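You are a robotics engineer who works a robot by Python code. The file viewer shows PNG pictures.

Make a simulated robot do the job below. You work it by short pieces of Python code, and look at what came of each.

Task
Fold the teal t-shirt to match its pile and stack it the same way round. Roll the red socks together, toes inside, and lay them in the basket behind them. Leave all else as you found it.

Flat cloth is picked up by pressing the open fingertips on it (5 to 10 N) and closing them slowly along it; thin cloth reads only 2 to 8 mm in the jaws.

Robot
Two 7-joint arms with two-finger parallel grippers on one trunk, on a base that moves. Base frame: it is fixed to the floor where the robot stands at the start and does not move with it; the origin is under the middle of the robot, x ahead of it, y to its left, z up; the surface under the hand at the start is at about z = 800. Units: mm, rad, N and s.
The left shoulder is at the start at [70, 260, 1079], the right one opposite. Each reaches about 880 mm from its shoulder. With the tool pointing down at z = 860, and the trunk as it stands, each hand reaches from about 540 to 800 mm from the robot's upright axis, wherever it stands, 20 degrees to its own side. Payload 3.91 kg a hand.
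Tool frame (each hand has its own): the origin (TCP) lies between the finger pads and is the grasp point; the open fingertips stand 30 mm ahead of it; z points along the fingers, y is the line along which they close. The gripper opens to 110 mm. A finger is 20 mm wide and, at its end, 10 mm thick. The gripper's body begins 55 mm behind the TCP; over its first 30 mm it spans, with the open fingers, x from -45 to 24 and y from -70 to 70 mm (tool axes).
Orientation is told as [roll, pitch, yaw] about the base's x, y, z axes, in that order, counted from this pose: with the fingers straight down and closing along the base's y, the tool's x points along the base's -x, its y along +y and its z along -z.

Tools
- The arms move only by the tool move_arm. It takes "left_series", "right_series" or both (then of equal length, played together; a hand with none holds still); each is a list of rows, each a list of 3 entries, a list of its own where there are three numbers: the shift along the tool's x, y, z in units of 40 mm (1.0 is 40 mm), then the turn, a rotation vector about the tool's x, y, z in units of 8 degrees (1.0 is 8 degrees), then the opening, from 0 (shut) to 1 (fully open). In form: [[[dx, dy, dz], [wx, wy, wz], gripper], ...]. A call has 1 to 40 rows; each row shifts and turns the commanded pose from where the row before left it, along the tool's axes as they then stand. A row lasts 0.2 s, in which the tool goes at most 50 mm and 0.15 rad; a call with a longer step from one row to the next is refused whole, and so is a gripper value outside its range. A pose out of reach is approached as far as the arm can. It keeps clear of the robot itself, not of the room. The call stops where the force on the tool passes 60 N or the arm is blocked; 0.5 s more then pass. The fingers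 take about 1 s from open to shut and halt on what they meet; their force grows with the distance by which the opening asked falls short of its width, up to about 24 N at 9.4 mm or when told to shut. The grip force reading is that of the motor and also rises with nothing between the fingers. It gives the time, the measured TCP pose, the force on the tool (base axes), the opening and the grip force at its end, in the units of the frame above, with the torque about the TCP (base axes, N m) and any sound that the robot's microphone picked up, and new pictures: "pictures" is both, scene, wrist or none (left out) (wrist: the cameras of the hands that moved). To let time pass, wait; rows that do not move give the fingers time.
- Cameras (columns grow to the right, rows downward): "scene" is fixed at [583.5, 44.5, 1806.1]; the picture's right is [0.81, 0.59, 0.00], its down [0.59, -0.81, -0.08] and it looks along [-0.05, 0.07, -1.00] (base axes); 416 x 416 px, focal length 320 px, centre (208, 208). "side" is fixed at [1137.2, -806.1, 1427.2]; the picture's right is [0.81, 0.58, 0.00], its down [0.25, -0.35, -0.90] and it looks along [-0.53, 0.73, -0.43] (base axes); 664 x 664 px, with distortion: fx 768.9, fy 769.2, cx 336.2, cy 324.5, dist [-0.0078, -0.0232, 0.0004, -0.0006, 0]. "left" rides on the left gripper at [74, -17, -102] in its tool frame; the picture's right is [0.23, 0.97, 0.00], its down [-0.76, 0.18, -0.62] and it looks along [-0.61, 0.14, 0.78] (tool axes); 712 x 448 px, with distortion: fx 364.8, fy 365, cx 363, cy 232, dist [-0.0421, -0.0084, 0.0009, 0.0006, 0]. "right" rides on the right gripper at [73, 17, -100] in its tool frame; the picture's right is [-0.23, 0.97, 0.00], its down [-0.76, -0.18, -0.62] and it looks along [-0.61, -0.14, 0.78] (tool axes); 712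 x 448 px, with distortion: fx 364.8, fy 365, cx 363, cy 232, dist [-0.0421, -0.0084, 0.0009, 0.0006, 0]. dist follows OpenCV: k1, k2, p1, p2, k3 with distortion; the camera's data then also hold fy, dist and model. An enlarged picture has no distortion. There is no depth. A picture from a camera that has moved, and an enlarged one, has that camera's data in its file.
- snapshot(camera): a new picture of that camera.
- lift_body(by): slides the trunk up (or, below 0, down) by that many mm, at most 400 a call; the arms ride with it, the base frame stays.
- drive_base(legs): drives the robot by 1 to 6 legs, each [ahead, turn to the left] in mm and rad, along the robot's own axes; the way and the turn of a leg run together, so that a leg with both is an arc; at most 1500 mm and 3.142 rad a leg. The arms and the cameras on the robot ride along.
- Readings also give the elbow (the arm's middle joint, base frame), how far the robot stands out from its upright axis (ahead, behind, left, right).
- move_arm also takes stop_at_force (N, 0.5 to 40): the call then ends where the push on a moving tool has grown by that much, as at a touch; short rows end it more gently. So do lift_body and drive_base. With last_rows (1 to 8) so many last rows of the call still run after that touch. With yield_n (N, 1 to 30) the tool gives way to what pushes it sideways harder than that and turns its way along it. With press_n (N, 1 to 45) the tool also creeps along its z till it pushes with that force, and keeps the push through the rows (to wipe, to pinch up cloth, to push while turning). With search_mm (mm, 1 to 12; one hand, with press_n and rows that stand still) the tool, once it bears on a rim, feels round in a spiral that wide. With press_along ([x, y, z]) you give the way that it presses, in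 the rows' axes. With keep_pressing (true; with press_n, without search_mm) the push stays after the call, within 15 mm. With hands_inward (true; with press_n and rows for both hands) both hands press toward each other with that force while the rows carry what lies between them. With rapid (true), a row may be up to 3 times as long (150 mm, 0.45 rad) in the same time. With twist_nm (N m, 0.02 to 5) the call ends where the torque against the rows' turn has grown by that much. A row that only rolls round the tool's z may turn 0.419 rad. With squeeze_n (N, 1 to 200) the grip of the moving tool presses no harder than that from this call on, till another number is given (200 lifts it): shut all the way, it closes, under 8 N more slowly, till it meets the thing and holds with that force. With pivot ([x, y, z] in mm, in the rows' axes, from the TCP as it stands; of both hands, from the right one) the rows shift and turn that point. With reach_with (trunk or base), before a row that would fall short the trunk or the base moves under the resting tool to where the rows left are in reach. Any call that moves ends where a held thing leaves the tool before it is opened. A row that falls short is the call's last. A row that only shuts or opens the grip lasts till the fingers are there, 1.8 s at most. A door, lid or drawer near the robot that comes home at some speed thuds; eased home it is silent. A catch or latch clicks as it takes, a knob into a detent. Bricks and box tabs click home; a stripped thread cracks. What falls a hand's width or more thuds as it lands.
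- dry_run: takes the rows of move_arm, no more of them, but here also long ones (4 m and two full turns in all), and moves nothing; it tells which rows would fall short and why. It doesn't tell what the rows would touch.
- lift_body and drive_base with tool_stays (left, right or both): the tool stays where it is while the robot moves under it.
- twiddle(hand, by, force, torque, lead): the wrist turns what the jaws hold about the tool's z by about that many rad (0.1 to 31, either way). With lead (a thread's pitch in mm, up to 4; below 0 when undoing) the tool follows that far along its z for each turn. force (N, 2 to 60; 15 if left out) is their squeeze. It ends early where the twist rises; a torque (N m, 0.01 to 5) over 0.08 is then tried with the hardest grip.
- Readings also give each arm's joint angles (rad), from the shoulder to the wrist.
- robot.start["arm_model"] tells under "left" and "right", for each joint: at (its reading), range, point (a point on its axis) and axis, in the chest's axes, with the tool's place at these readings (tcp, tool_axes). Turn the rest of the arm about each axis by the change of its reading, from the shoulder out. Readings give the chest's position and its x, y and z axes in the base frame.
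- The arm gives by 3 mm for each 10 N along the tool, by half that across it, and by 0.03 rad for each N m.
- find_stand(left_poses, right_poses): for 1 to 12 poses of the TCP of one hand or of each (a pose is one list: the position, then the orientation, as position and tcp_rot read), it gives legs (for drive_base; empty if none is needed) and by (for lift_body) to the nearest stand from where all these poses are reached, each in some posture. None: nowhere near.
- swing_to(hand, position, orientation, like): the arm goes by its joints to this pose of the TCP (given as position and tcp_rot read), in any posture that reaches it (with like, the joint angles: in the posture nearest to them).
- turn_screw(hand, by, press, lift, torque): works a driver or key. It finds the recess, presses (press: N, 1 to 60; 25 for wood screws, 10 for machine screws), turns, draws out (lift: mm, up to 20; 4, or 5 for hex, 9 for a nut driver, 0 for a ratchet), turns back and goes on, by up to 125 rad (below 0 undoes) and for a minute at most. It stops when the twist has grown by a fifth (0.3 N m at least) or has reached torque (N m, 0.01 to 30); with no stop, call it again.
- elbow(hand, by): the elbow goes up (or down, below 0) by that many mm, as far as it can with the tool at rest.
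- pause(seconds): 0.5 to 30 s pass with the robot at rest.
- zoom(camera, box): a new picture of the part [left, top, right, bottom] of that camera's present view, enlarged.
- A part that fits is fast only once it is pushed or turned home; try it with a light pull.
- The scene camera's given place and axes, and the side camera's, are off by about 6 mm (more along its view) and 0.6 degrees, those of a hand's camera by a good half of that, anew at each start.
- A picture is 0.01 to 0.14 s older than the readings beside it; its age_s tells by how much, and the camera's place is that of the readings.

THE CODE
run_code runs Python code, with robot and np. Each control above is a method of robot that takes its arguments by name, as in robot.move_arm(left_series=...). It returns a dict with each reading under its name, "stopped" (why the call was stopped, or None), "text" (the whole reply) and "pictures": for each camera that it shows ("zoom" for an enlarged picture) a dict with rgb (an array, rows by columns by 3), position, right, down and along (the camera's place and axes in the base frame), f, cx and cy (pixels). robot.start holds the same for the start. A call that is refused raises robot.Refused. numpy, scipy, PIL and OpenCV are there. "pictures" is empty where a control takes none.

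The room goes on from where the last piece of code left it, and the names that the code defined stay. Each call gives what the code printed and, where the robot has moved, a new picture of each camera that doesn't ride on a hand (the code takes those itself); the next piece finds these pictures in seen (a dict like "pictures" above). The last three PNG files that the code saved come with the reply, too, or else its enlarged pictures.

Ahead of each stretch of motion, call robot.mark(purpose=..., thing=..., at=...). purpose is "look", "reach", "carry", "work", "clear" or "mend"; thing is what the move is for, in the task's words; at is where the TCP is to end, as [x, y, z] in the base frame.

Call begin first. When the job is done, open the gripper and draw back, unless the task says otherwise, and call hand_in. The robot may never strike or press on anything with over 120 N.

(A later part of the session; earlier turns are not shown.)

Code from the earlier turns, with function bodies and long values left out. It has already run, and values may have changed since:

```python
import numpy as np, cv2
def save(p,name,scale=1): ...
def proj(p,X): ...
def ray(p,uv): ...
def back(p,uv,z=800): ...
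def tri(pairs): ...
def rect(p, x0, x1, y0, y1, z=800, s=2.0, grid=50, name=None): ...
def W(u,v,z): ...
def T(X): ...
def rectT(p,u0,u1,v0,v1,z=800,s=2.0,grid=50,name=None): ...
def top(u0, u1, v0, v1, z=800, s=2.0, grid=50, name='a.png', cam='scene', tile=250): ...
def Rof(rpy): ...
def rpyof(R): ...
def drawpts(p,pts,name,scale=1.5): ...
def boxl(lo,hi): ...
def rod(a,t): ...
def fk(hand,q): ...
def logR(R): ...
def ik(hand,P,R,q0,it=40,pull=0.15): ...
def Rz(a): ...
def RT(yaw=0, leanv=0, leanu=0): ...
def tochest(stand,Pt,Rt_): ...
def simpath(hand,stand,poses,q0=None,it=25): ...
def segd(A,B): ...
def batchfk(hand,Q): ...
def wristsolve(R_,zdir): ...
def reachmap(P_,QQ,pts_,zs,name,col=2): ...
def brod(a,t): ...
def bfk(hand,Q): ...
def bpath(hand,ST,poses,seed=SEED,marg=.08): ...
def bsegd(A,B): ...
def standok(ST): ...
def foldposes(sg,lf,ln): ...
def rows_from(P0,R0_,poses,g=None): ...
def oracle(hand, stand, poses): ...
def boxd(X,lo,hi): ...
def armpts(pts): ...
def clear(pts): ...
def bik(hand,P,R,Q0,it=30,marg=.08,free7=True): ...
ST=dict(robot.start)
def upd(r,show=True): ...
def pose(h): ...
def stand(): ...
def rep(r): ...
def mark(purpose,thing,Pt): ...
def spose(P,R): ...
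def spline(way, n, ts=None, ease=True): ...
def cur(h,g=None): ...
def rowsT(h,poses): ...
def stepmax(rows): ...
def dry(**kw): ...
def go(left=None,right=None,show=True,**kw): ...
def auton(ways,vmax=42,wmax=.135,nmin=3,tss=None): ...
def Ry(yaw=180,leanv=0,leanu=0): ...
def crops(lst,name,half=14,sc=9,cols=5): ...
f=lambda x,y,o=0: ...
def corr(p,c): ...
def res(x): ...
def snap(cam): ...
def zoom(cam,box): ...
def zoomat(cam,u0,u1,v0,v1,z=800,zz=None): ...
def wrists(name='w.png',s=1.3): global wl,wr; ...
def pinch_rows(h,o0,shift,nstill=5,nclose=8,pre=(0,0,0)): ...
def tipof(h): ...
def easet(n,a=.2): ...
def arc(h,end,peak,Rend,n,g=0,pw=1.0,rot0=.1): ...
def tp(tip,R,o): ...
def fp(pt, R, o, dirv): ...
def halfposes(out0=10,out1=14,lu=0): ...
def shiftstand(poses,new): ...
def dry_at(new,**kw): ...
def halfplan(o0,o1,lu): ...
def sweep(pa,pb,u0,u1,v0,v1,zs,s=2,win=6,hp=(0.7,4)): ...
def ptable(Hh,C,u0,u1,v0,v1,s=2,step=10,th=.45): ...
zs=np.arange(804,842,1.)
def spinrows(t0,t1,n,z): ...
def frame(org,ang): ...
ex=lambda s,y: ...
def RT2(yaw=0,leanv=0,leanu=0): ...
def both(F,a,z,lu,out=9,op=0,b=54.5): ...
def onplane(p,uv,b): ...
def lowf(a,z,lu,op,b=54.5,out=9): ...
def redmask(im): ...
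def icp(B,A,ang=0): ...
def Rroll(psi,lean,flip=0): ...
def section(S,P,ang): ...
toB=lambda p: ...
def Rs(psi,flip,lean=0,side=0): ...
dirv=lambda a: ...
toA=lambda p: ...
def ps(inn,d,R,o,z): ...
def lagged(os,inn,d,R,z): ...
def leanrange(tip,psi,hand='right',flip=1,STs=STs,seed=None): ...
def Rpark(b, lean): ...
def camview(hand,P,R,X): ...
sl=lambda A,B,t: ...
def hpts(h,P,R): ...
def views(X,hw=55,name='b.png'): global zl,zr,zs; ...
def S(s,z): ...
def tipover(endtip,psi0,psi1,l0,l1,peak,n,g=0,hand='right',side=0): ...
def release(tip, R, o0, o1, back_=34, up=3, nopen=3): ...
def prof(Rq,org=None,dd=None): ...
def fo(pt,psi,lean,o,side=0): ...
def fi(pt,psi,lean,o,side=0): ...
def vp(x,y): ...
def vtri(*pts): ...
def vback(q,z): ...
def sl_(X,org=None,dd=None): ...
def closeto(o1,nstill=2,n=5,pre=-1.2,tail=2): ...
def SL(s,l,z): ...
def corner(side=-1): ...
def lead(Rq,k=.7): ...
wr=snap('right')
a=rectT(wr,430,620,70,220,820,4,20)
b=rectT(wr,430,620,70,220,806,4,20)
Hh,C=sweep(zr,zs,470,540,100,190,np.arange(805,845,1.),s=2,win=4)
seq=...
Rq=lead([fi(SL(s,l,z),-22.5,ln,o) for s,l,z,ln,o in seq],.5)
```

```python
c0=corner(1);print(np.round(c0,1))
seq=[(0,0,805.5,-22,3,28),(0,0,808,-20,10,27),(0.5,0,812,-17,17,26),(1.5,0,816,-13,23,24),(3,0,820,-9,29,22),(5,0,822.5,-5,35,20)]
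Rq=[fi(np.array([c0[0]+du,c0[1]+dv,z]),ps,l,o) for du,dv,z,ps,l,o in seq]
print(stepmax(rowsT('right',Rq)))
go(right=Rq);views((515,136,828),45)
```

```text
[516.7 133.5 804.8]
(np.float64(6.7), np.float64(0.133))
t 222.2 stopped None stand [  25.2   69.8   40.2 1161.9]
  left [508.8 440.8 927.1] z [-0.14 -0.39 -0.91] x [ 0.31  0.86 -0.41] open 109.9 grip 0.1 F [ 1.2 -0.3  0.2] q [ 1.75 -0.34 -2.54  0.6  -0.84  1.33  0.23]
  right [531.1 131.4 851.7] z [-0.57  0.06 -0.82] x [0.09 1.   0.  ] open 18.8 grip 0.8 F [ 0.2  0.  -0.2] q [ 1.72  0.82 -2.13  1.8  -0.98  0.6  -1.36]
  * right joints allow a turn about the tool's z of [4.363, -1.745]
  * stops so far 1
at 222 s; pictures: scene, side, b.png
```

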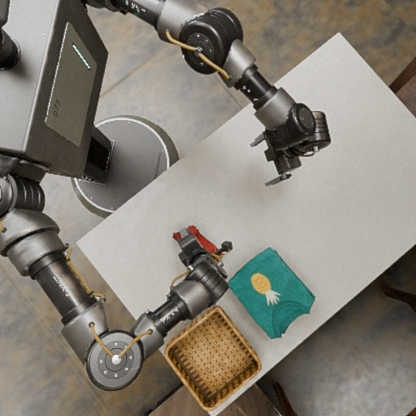

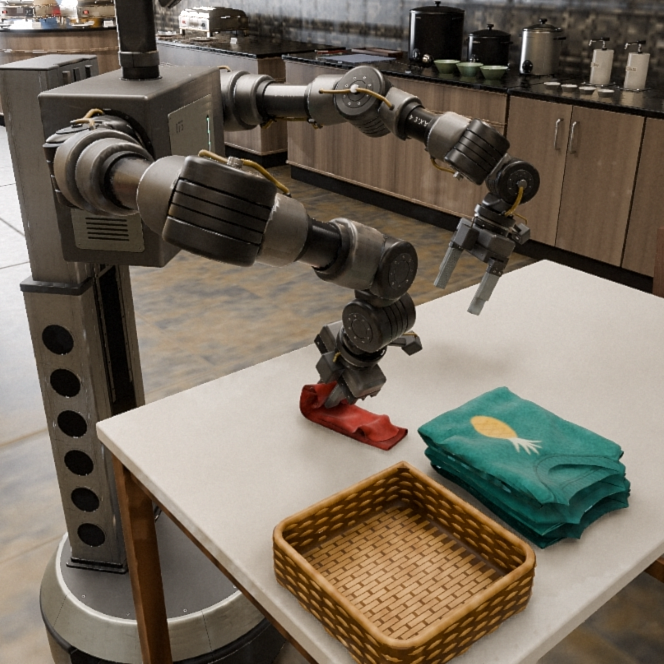

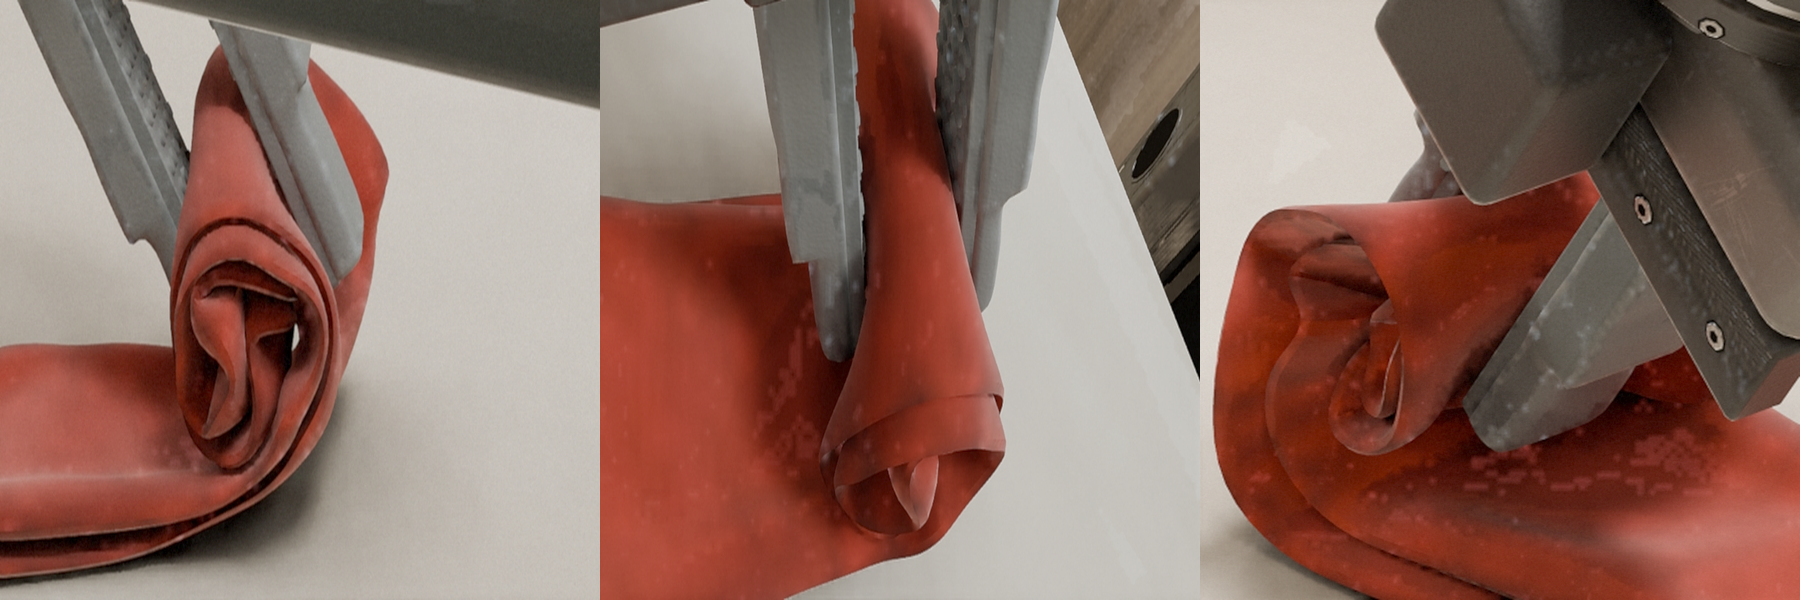

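```python
seq=[(524,133.7,823,-2,40,16),(527,134,822.5,1,45,14),(530.5,134.5,821.5,4,49,14),(534,135,820.5,7,52,14),(536,135.3,819.5,9,54,14),(537,135.5,819,9,55,14)]
Rq=[fi(np.array([u,v,z]),ps,l,o) for u,v,z,ps,l,o in seq]
print(stepmax(rowsT('right',Rq)))
if 'every row' in dry(right=Rq)['text']:
    go(right=Rq,stop_at_force=None) if False else go(right=Rq)
    views((532,136,825),48)
```

```text
(np.float64(6.7), np.float64(0.105))
dry: every row is in reach
t 223.8 stopped None stand [  25.2   69.8   40.2 1162.9]
  left [509.1 441.  926.7] z [-0.14 -0.39 -0.91] x [ 0.31  0.86 -0.41] open 109.9 grip 0.1 F [ 1.1 -0.1 -0.1] q [ 1.75 -0.34 -2.54  0.59 -0.84  1.33  0.23]
  right [557.5 139.4 841.5] z [-0.81 -0.13 -0.58] x [-0.16  0.99 -0.  ] open 14.9 grip 2.0 F [ 0.1 -0.1 -0.1] q [ 1.66  0.47 -2.45  1.27 -1.13  1.23 -1.99]
  * right joints allow a turn about the tool's z of [5.236, -1.047]
  * stops so far 1
at 224 s; pictures: scene, side, b.png
```

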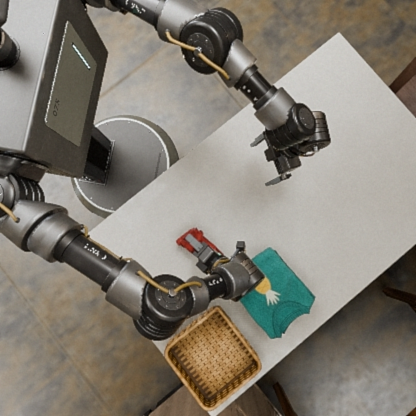

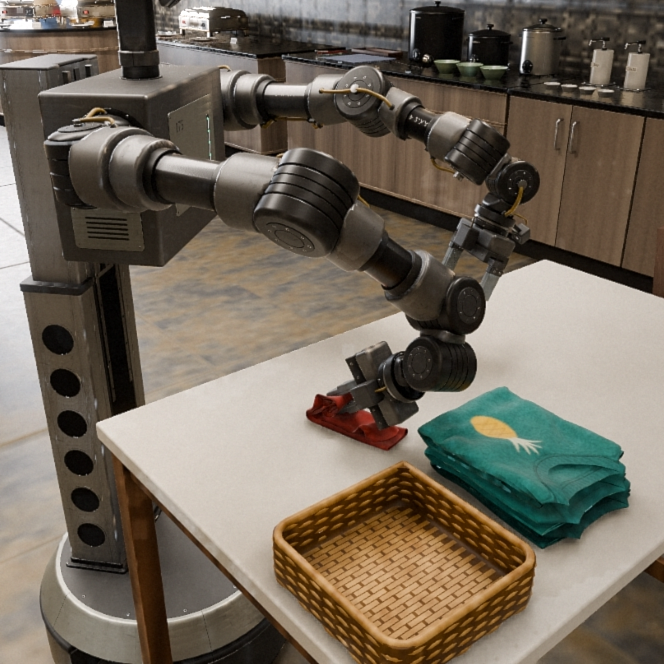

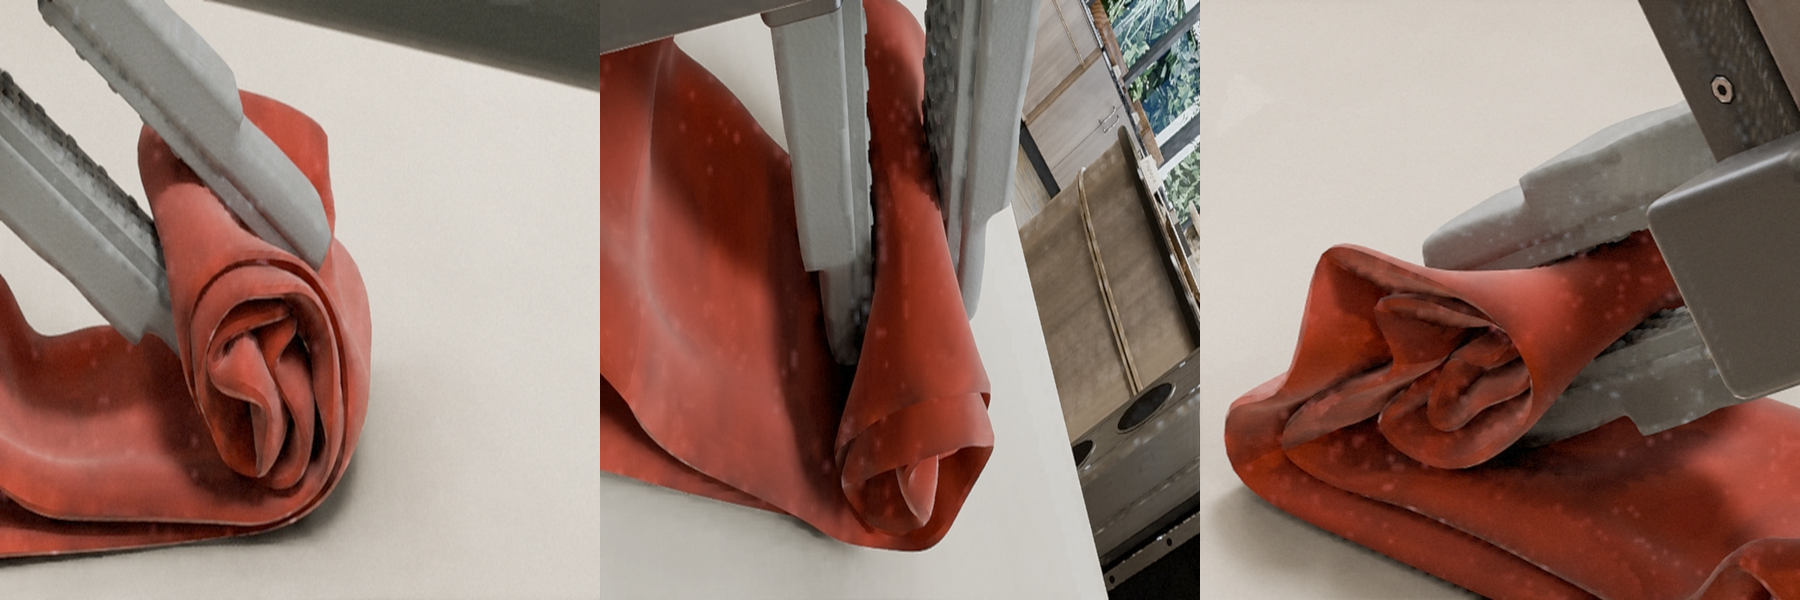

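```python
N0=np.array([528.4,134.2,0.]);PS=9;d=dirv(PS)
Rq=[fo(S(s,z),PS,l,o) for s,z,l,o in [(-1,836,54,21),(3,838.5,50,24),(6,839,44,27),(10,838,37,30),(14,836,30,33),(17,834,23,36),(20,831,16,39),(21,828,9,40),(20,833,3,40),(19,842,-2,40),(17,848,-4,40)]]
Rq=lead(Rq,.4);print(stepmax(rowsT('right',Rq)))
if 'every row' in dry(right=Rq)['text']:
    go(right=Rq);views((545,137,822),55)
```

```text
(np.float64(11.4), np.float64(0.122))
dry: every row is in reach
t 226.6 stopped None stand [  25.3   69.8   40.2 1162.9]
  left [509.  440.8 926.8] z [-0.14 -0.39 -0.91] x [ 0.31  0.86 -0.41] open 109.9 grip 0.0 F [ 1.   0.  -0.2] q [ 1.75 -0.34 -2.54  0.59 -0.84  1.33  0.23]
  right [563.  139.1 880.6] z [ 0.07  0.01 -1.  ] x [-0.16  0.99  0.  ] open 39.9 grip 0.0 F [ 0.6 -0.  -0.6] q [ 1.92  0.7  -2.18  2.14 -1.13 -0.04 -1.24]
  * right joints allow a turn about the tool's z of [4.189, -1.745]
  * stops so far 1
at 227 s; pictures: scene, side, b.png
```

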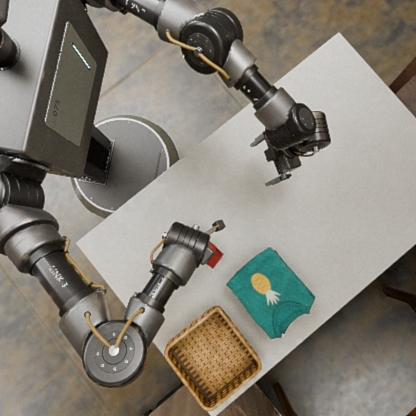

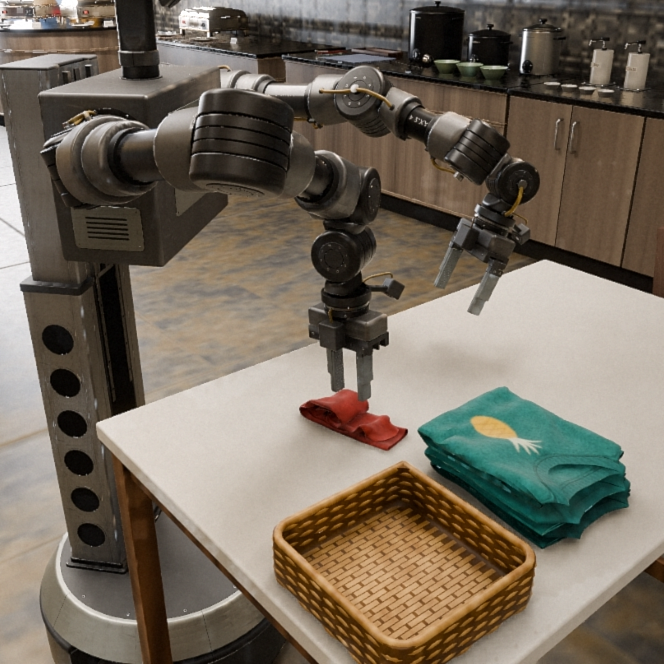

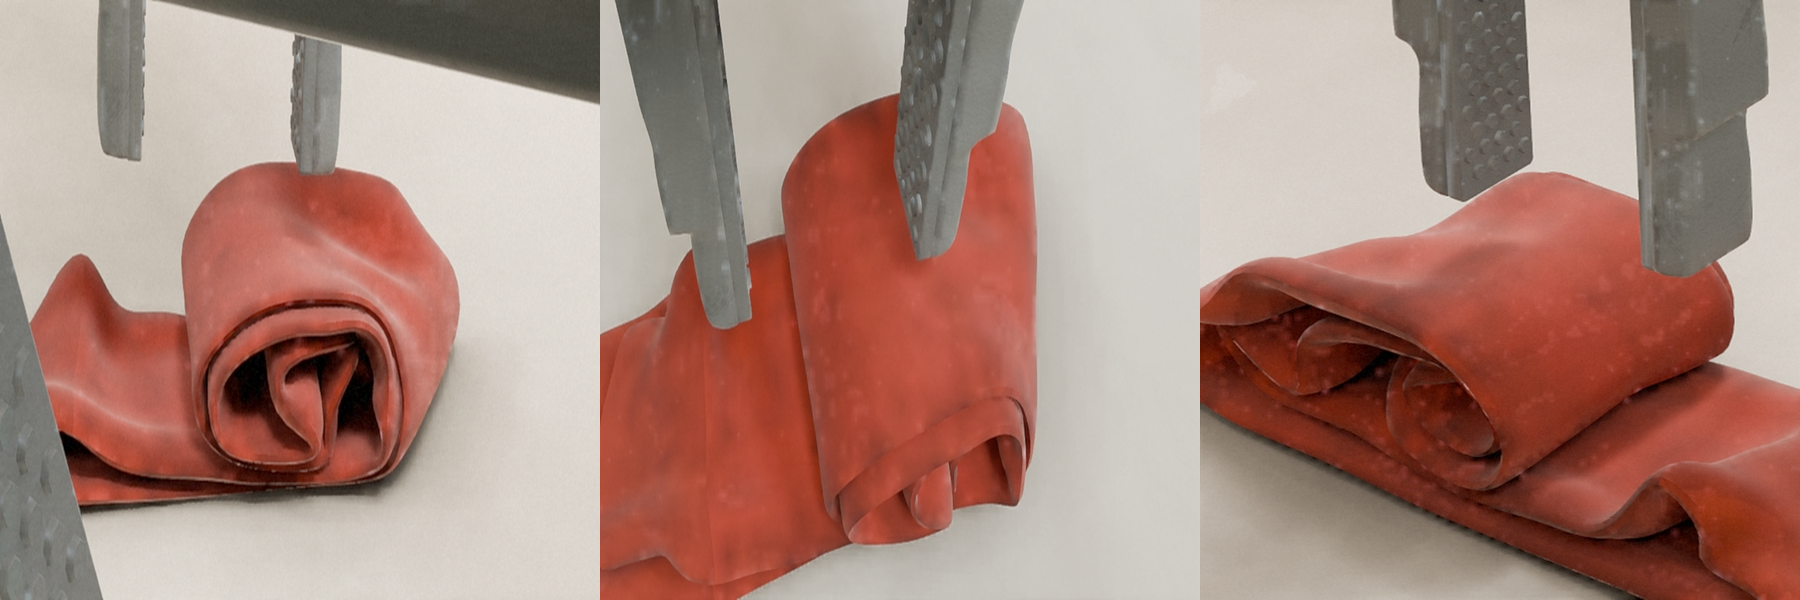

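```python
for nm,pts in [('near front A',[(193,385),(828,500),(1733,310)]),('near rear A',[(406,420),(1035,440)]),('far front',[(783,190),(1503,455)])]:
    X,e=vtri(*pts);print(nm,X,e,sl_(X))
for q,z in [((380,485),803),((458,310),810),((1200,320),815)]: X=vback(q,z);print(q,X,sl_(X))
p=zoomat('side',450,690,70,220,800,840);a=rectT(p,460,690,70,220,805,3.5,20)
wr=snap('right');b=rectT(wr,460,690,70,220,820,3.5,20);c=rectT(wr,460,690,70,220,805,3.5,20);save(np.hstack([a,b,c]),'a.png')
views((560,138,818),100,'b.png')
```

```text
near front A [569.7 170.6 819. ] [1.9 1.9 0.1] [ 46.5  29.5 819. ]
near rear A [512.8 164.  811.7] [2.4 2.4] [-10.7  31.9 811.7]
far front [577.6 107.8 817.9] [0.3 0.3] [ 44.5 -33.8 817.9]
(380, 485) [522.2 174.2 803. ] [1.00e-01 4.05e+01 8.03e+02]
(458, 310) [497.5 109.9 810. ] [-34.3 -19.2 810. ]
(1200, 320) [504.   97.9 815. ] [-29.8 -32.  815. ]
at 227 s; pictures: a.png, b.png
```

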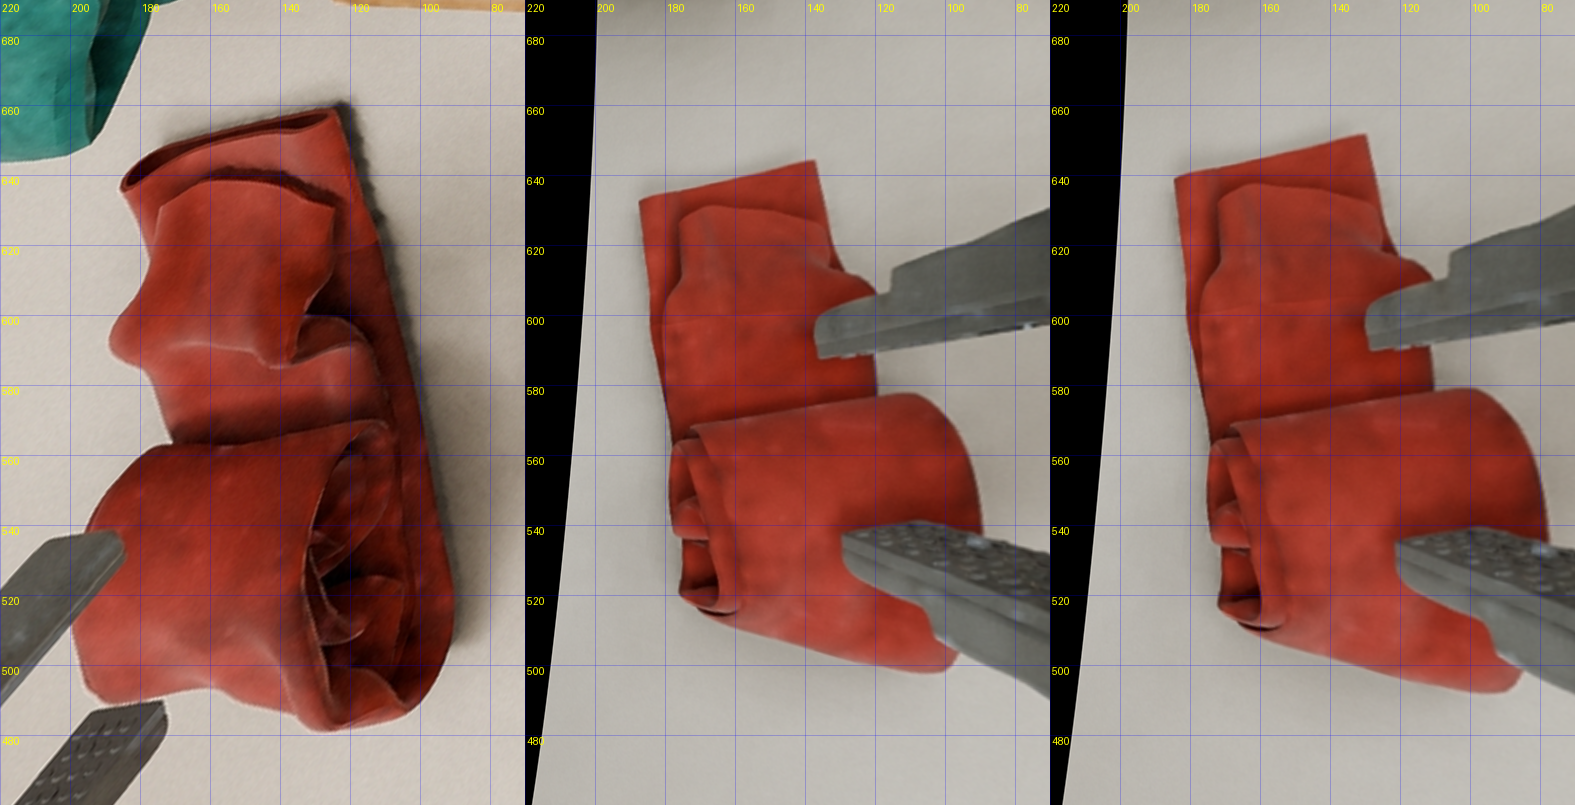

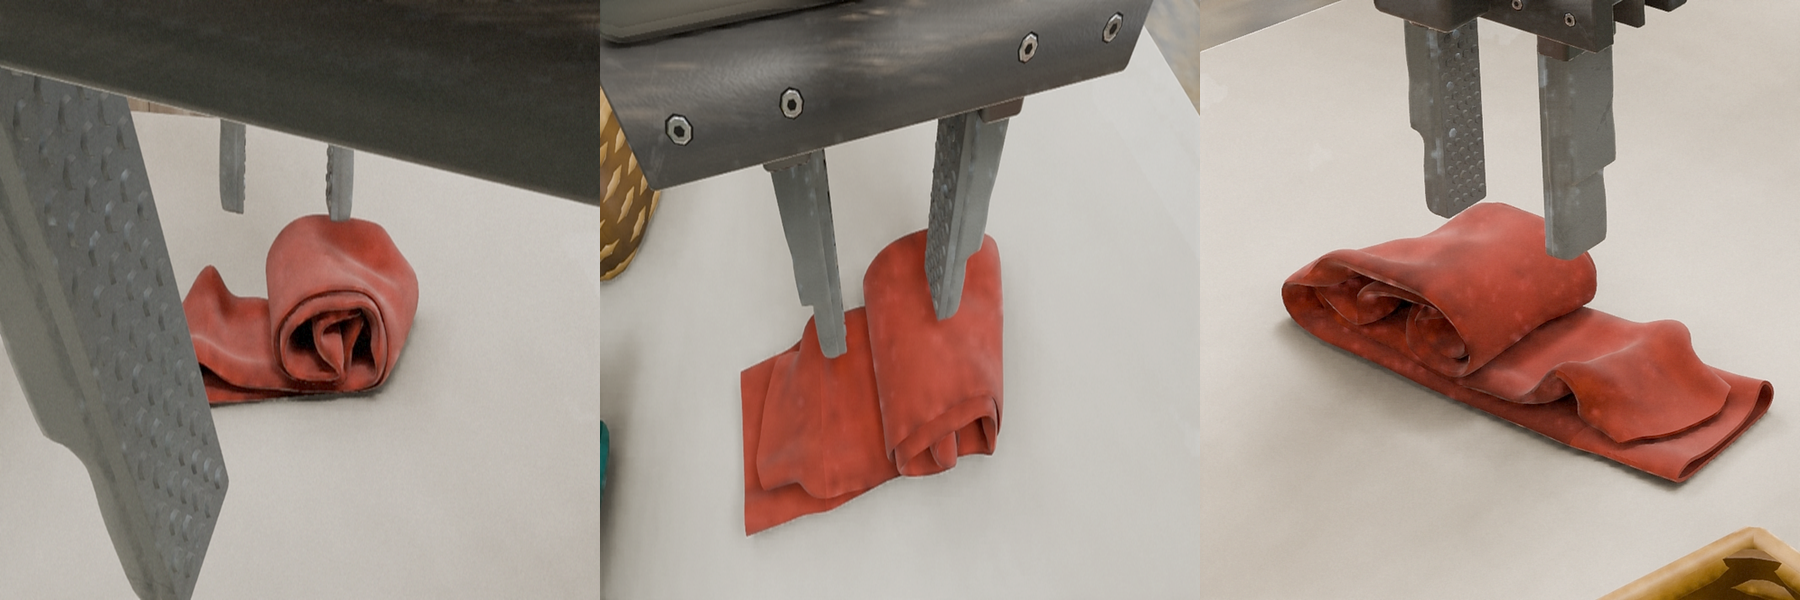

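```python
print(sl_(corner(-1)),sl_(corner(1)))
seq=[(54,-1,850,-3,52),(50,-2,849,-2,66),(47,-2.5,843,-2,78),(45.5,-2.5,833,-3,80),(44.5,-2.5,823,-3,80),(44,-2.5,814,-3,80),(44,-2.5,807,-3,80)]
Rq=lead([fi(SL(s,l,z),8,ln,o) for s,l,z,ln,o in seq],.5)
mark('reach','red socks: the roll',Rq[-1][0])
go(right=Rq,show=False);views((540,136,820),55,'a.png')
print(ST['right_opening'],T(ST['right_wrist_force']))
```

```text
[ 1.700e+01 -6.000e-01  8.493e+02] [ 5.68e+01 -5.00e-01  8.52e+02]
78.9 [1.11570968 0.07205494 2.7       ]
at 228 s; pictures: scene, side, a.png
```

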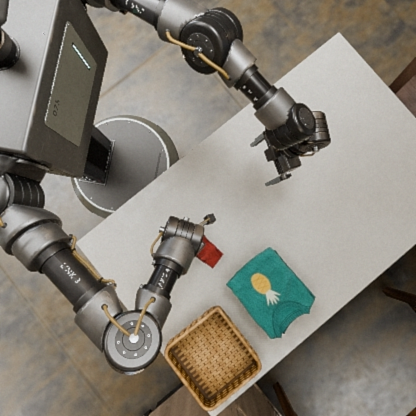

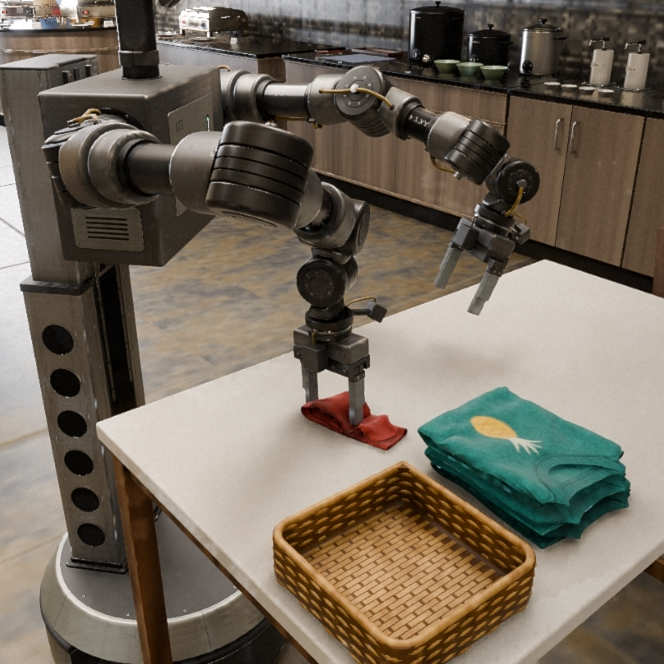

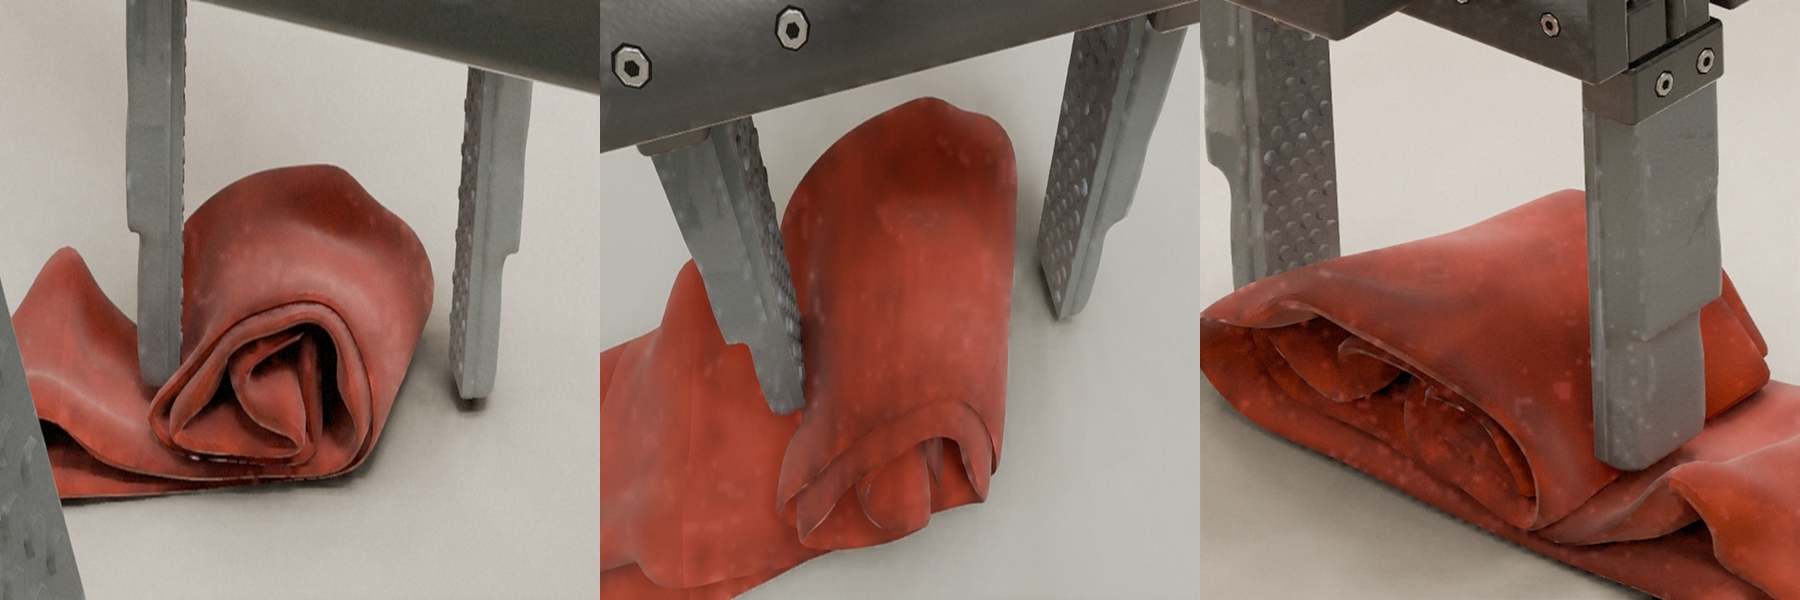

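```python
DD=dirv(8);mark('work','red socks: roll on',SL(28,-2,835))
go(right=lead(closeto(32,1,8,pre=-.3,tail=1),.5),press_n=3.5);views((555,137,825),52)
```

```text
t 230.6 stopped None stand [  25.2   69.8   40.2 1162.9]
  left [508.6 440.8 927. ] z [-0.14 -0.39 -0.91] x [ 0.31  0.86 -0.41] open 109.9 grip 0.0 F [1.1 0.1 0. ] q [ 1.75 -0.34 -2.54  0.59 -0.84  1.33  0.23]
  right [553.  136.8 832.5] z [ 0.06  0.01 -1.  ] x [-0.14  0.99 -0.  ] open 32.3 grip 0.2 F [-0.8 -0.4  3. ] q [ 1.79  0.69 -2.19  2.11 -1.1  -0.14 -1.23]
  * right joints allow a turn about the tool's z of [4.189, -1.745]
  * stops so far 1
at 231 s; pictures: scene, side, b.png
```

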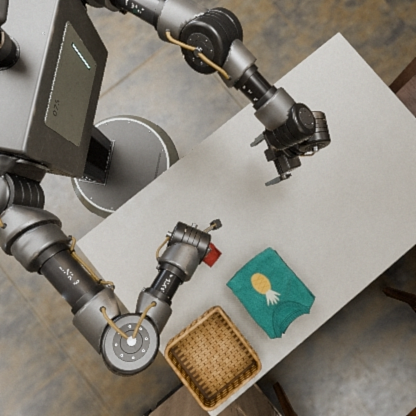

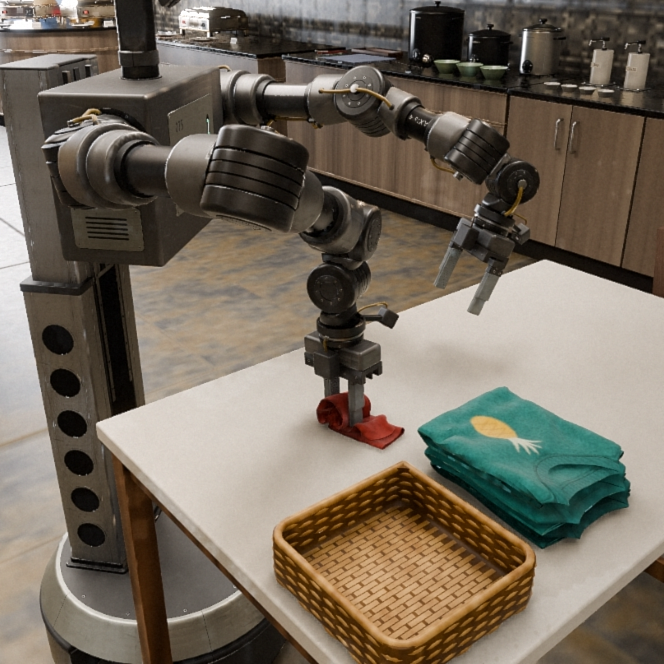

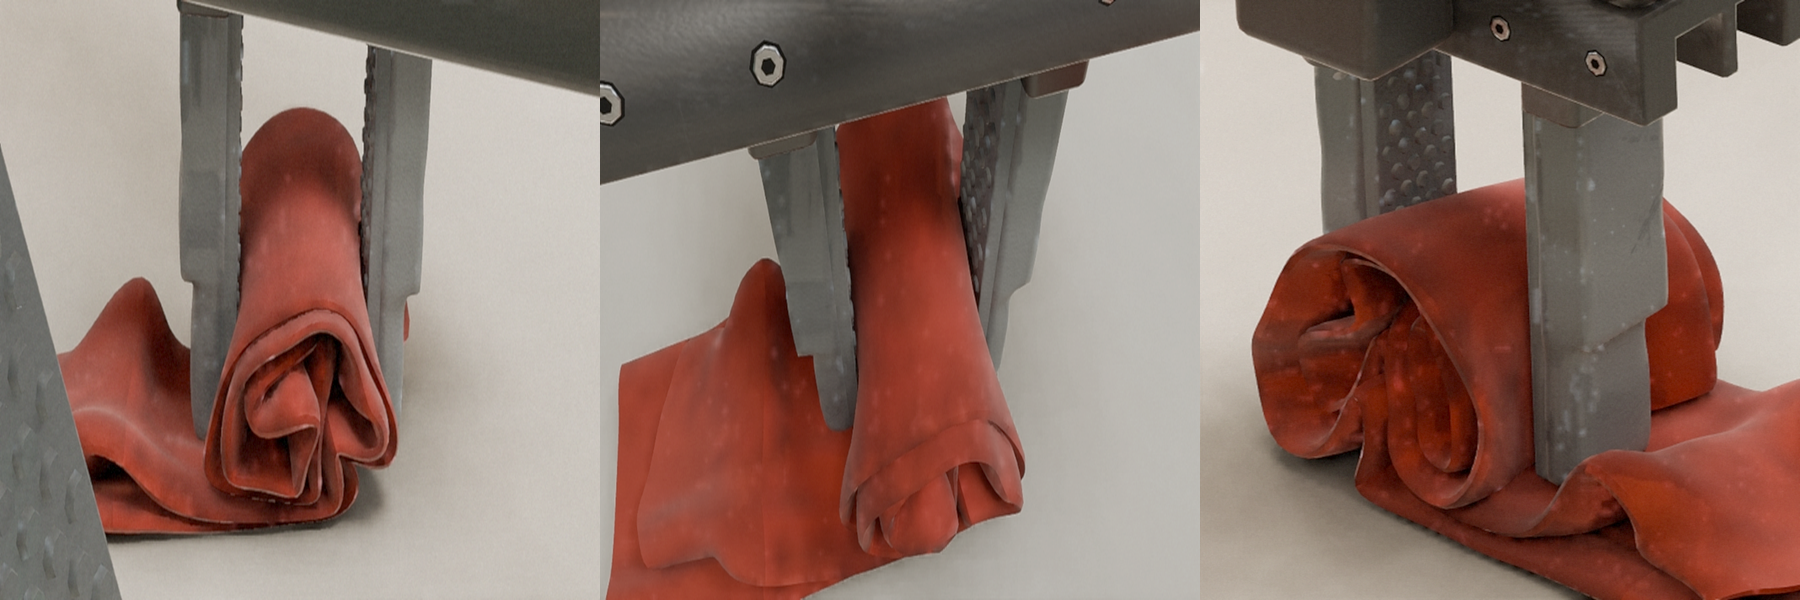

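```python
c0=corner(1);print(np.round(c0,1))
seq=[(0,805,3,32),(0,808,10,31),(-2,812,17,30),(-8,817,22,28),(-18,821,27,26),(-31,823,31,25),(-44,824,35,24),(-54,824,38,24),(-58,824,40,24)]
Rq=[fi(np.array([c0[0]+ds*d[0],c0[1]+ds*d[1],z]),9,l,o) for ds,z,l,o in seq]
print(stepmax(rowsT('right',Rq)))
if 'every row' in dry(right=Rq)['text']:
    go(right=Rq);views((515,131,828),52)
```

```text
[570.7 139.1 803.5]
(np.float64(10.4), np.float64(0.122))
dry: every row is in reach
t 233.5 stopped None stand [  25.3   69.8   40.2 1162.9]
  left [508.9 440.9 926.8] z [-0.14 -0.39 -0.91] x [ 0.31  0.86 -0.41] open 109.9 grip 0.1 F [ 1.5 -0.  -0.1] q [ 1.75 -0.34 -2.54  0.59 -0.84  1.33  0.23]
  right [524.1 131.  853.8] z [-0.64 -0.1  -0.76] x [-0.16  0.99  0.  ] open 22.4 grip 1.7 F [ 0.1 -0.2 -0.3] q [ 1.7   0.7  -2.14  1.69 -1.13  0.74 -1.65]
  * right joints allow a turn about the tool's z of [4.712, -1.396]
  * stops so far 1
at 234 s; pictures: scene, side, b.png
```

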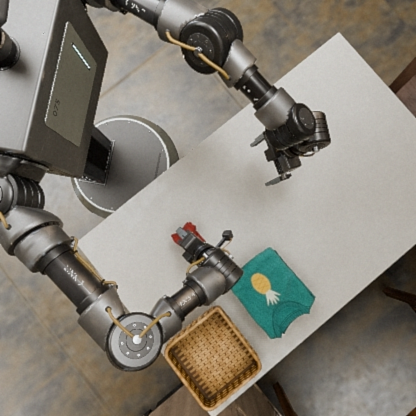

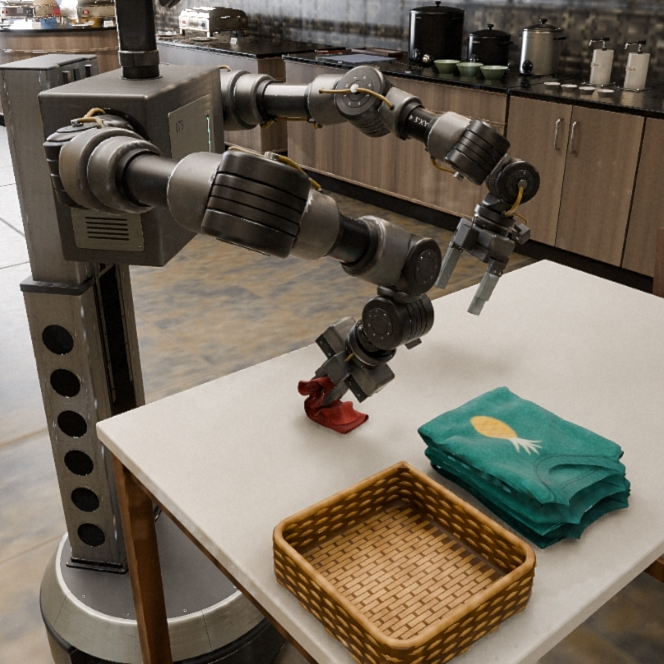

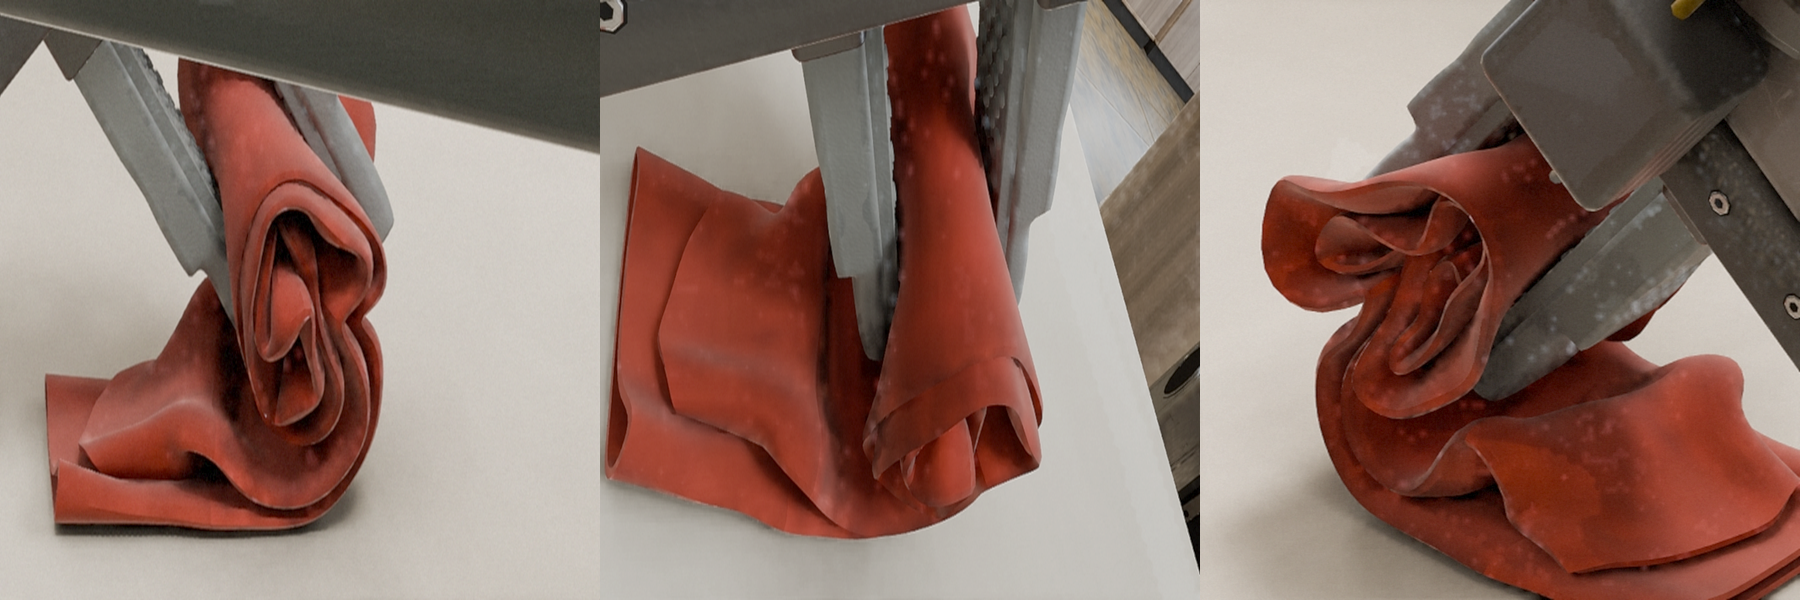

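```python
Rq=[fi(np.array([u,v,z]),9,l,24) for u,v,z,l in [(514.5,130.2,823,45),(517,130.6,821,50),(520,131,819.5,54)]]
N0=np.array([507.3,129,0.])
Rq+=lead([fo(S(s,z),PS,l,o) for s,z,l,o in [(-1,838,55,24),(-2,842.5,54,29),(0,845.5,50,32),(4,846,44,35),(10,845,37,39),(16,843,30,43),(22,840,23,47),(27,836,16,50),(29,832,9,52),(28,838,3,52),(26,850,-2,54)]],.4)
print(stepmax(rowsT('right',Rq)))
if 'every row' in dry(right=Rq)['text']:
    go(right=Rq);views((535,133,822),62)
```

```text
(np.float64(14.8), np.float64(0.122))
dry: every row is in reach
t 237.0 stopped None stand [  25.3   69.8   40.2 1162.7]
  left [509.1 441.1 926.6] z [-0.14 -0.39 -0.91] x [ 0.31  0.86 -0.41] open 109.9 grip 0.0 F [ 1.4  0.2 -0.2] q [ 1.75 -0.34 -2.54  0.59 -0.84  1.33  0.23]
  right [558.8 137.5 881. ] z [ 0.04  0.01 -1.  ] x [-0.15  0.99 -0.  ] open 54.8 grip 0.0 F [ 0.3  0.3 -0.3] q [ 1.89  0.72 -2.14  2.14 -1.16 -0.02 -1.24]
  * right joints allow a turn about the tool's z of [4.189, -1.745]
  * stops so far 1
at 237 s; pictures: scene, side, b.png
```

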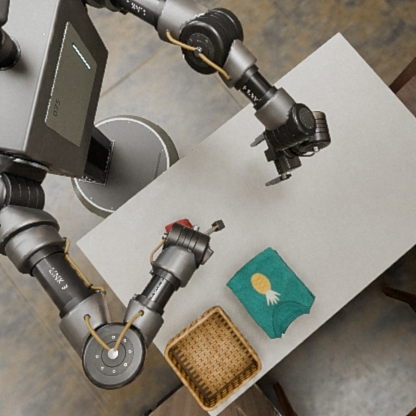

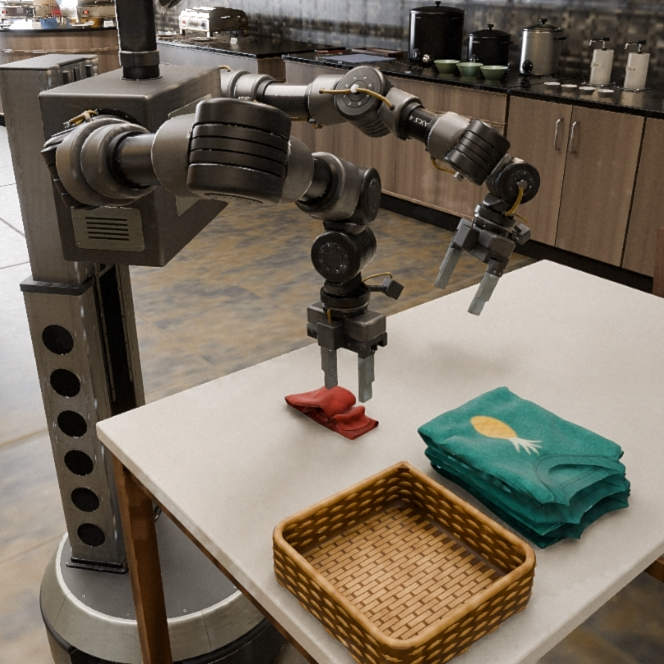

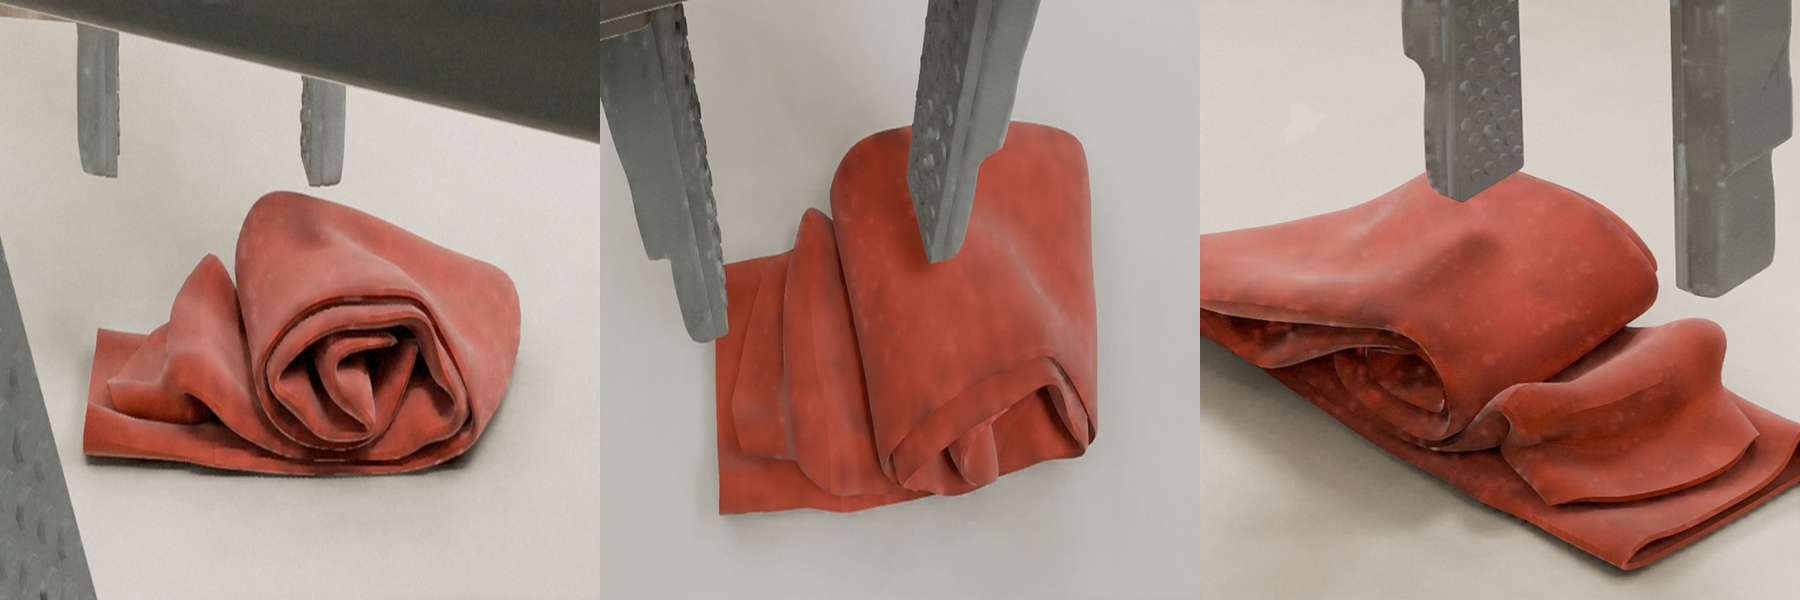

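```python
for nm,pts in [('near front A',[(252,365),(882,470),(1657,285)]),('near rear A',[(476,405),(1096,430)]),('far front',[(832,190),(1452,400)]),('nose left',[(372,428),(985,478)]),('toe tip left',[(418,346),(990,425)])]:
    X,e=vtri(*pts);print(nm,X,e,sl_(X))
for q,z in [((455,462),803),((520,310),810),((85,456),801),((720,514),801),((1627,570),801)]: X=vback(q,z);print(q,X,sl_(X))
p=zoomat('side',430,640,60,210,800,840);a=rectT(p,440,630,60,210,808,3.5,20)
wr=snap('right');b=rectT(wr,440,630,60,210,820,3.5,20);c=rectT(wr,440,630,60,210,805,3.5,20);save(np.hstack([a,b,c]),'a.png')
views((515,130,820),55,'b.png')
```

```text
near front A [546.8 166.  819.8] [2.4 2.3 1.2] [ 44.8  30.4 819.8]
near rear A [479.6 164.1 814.2] [1.2 1.2] [-21.9  39.  814.2]
far front [553.9 103.3 819.6] [0.2 0.2] [ 42.  -32.7 819.6]
nose left [512.9 168.5 809.9] [0. 0.] [ 11.7  38.1 809.9]
toe tip left [505.5 161.8 822.5] [6.6 6.6] [  3.4  32.7 822.5]
(455, 462) [487.  168.2 803. ] [-13.9  41.9 803. ]
(520, 310) [458.8 104.  810. ] [-51.8 -17.1 810. ]
(85, 456) [598.1 166.6 801. ] [ 95.6  22.9 801. ]
(720, 514) [595.8 165.5 801. ] [ 93.1  22.2 801. ]
(1627, 570) [601.6 108.6 801. ] [ 89.9 -34.9 801. ]
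at 237 s; pictures: a.png, b.png
```

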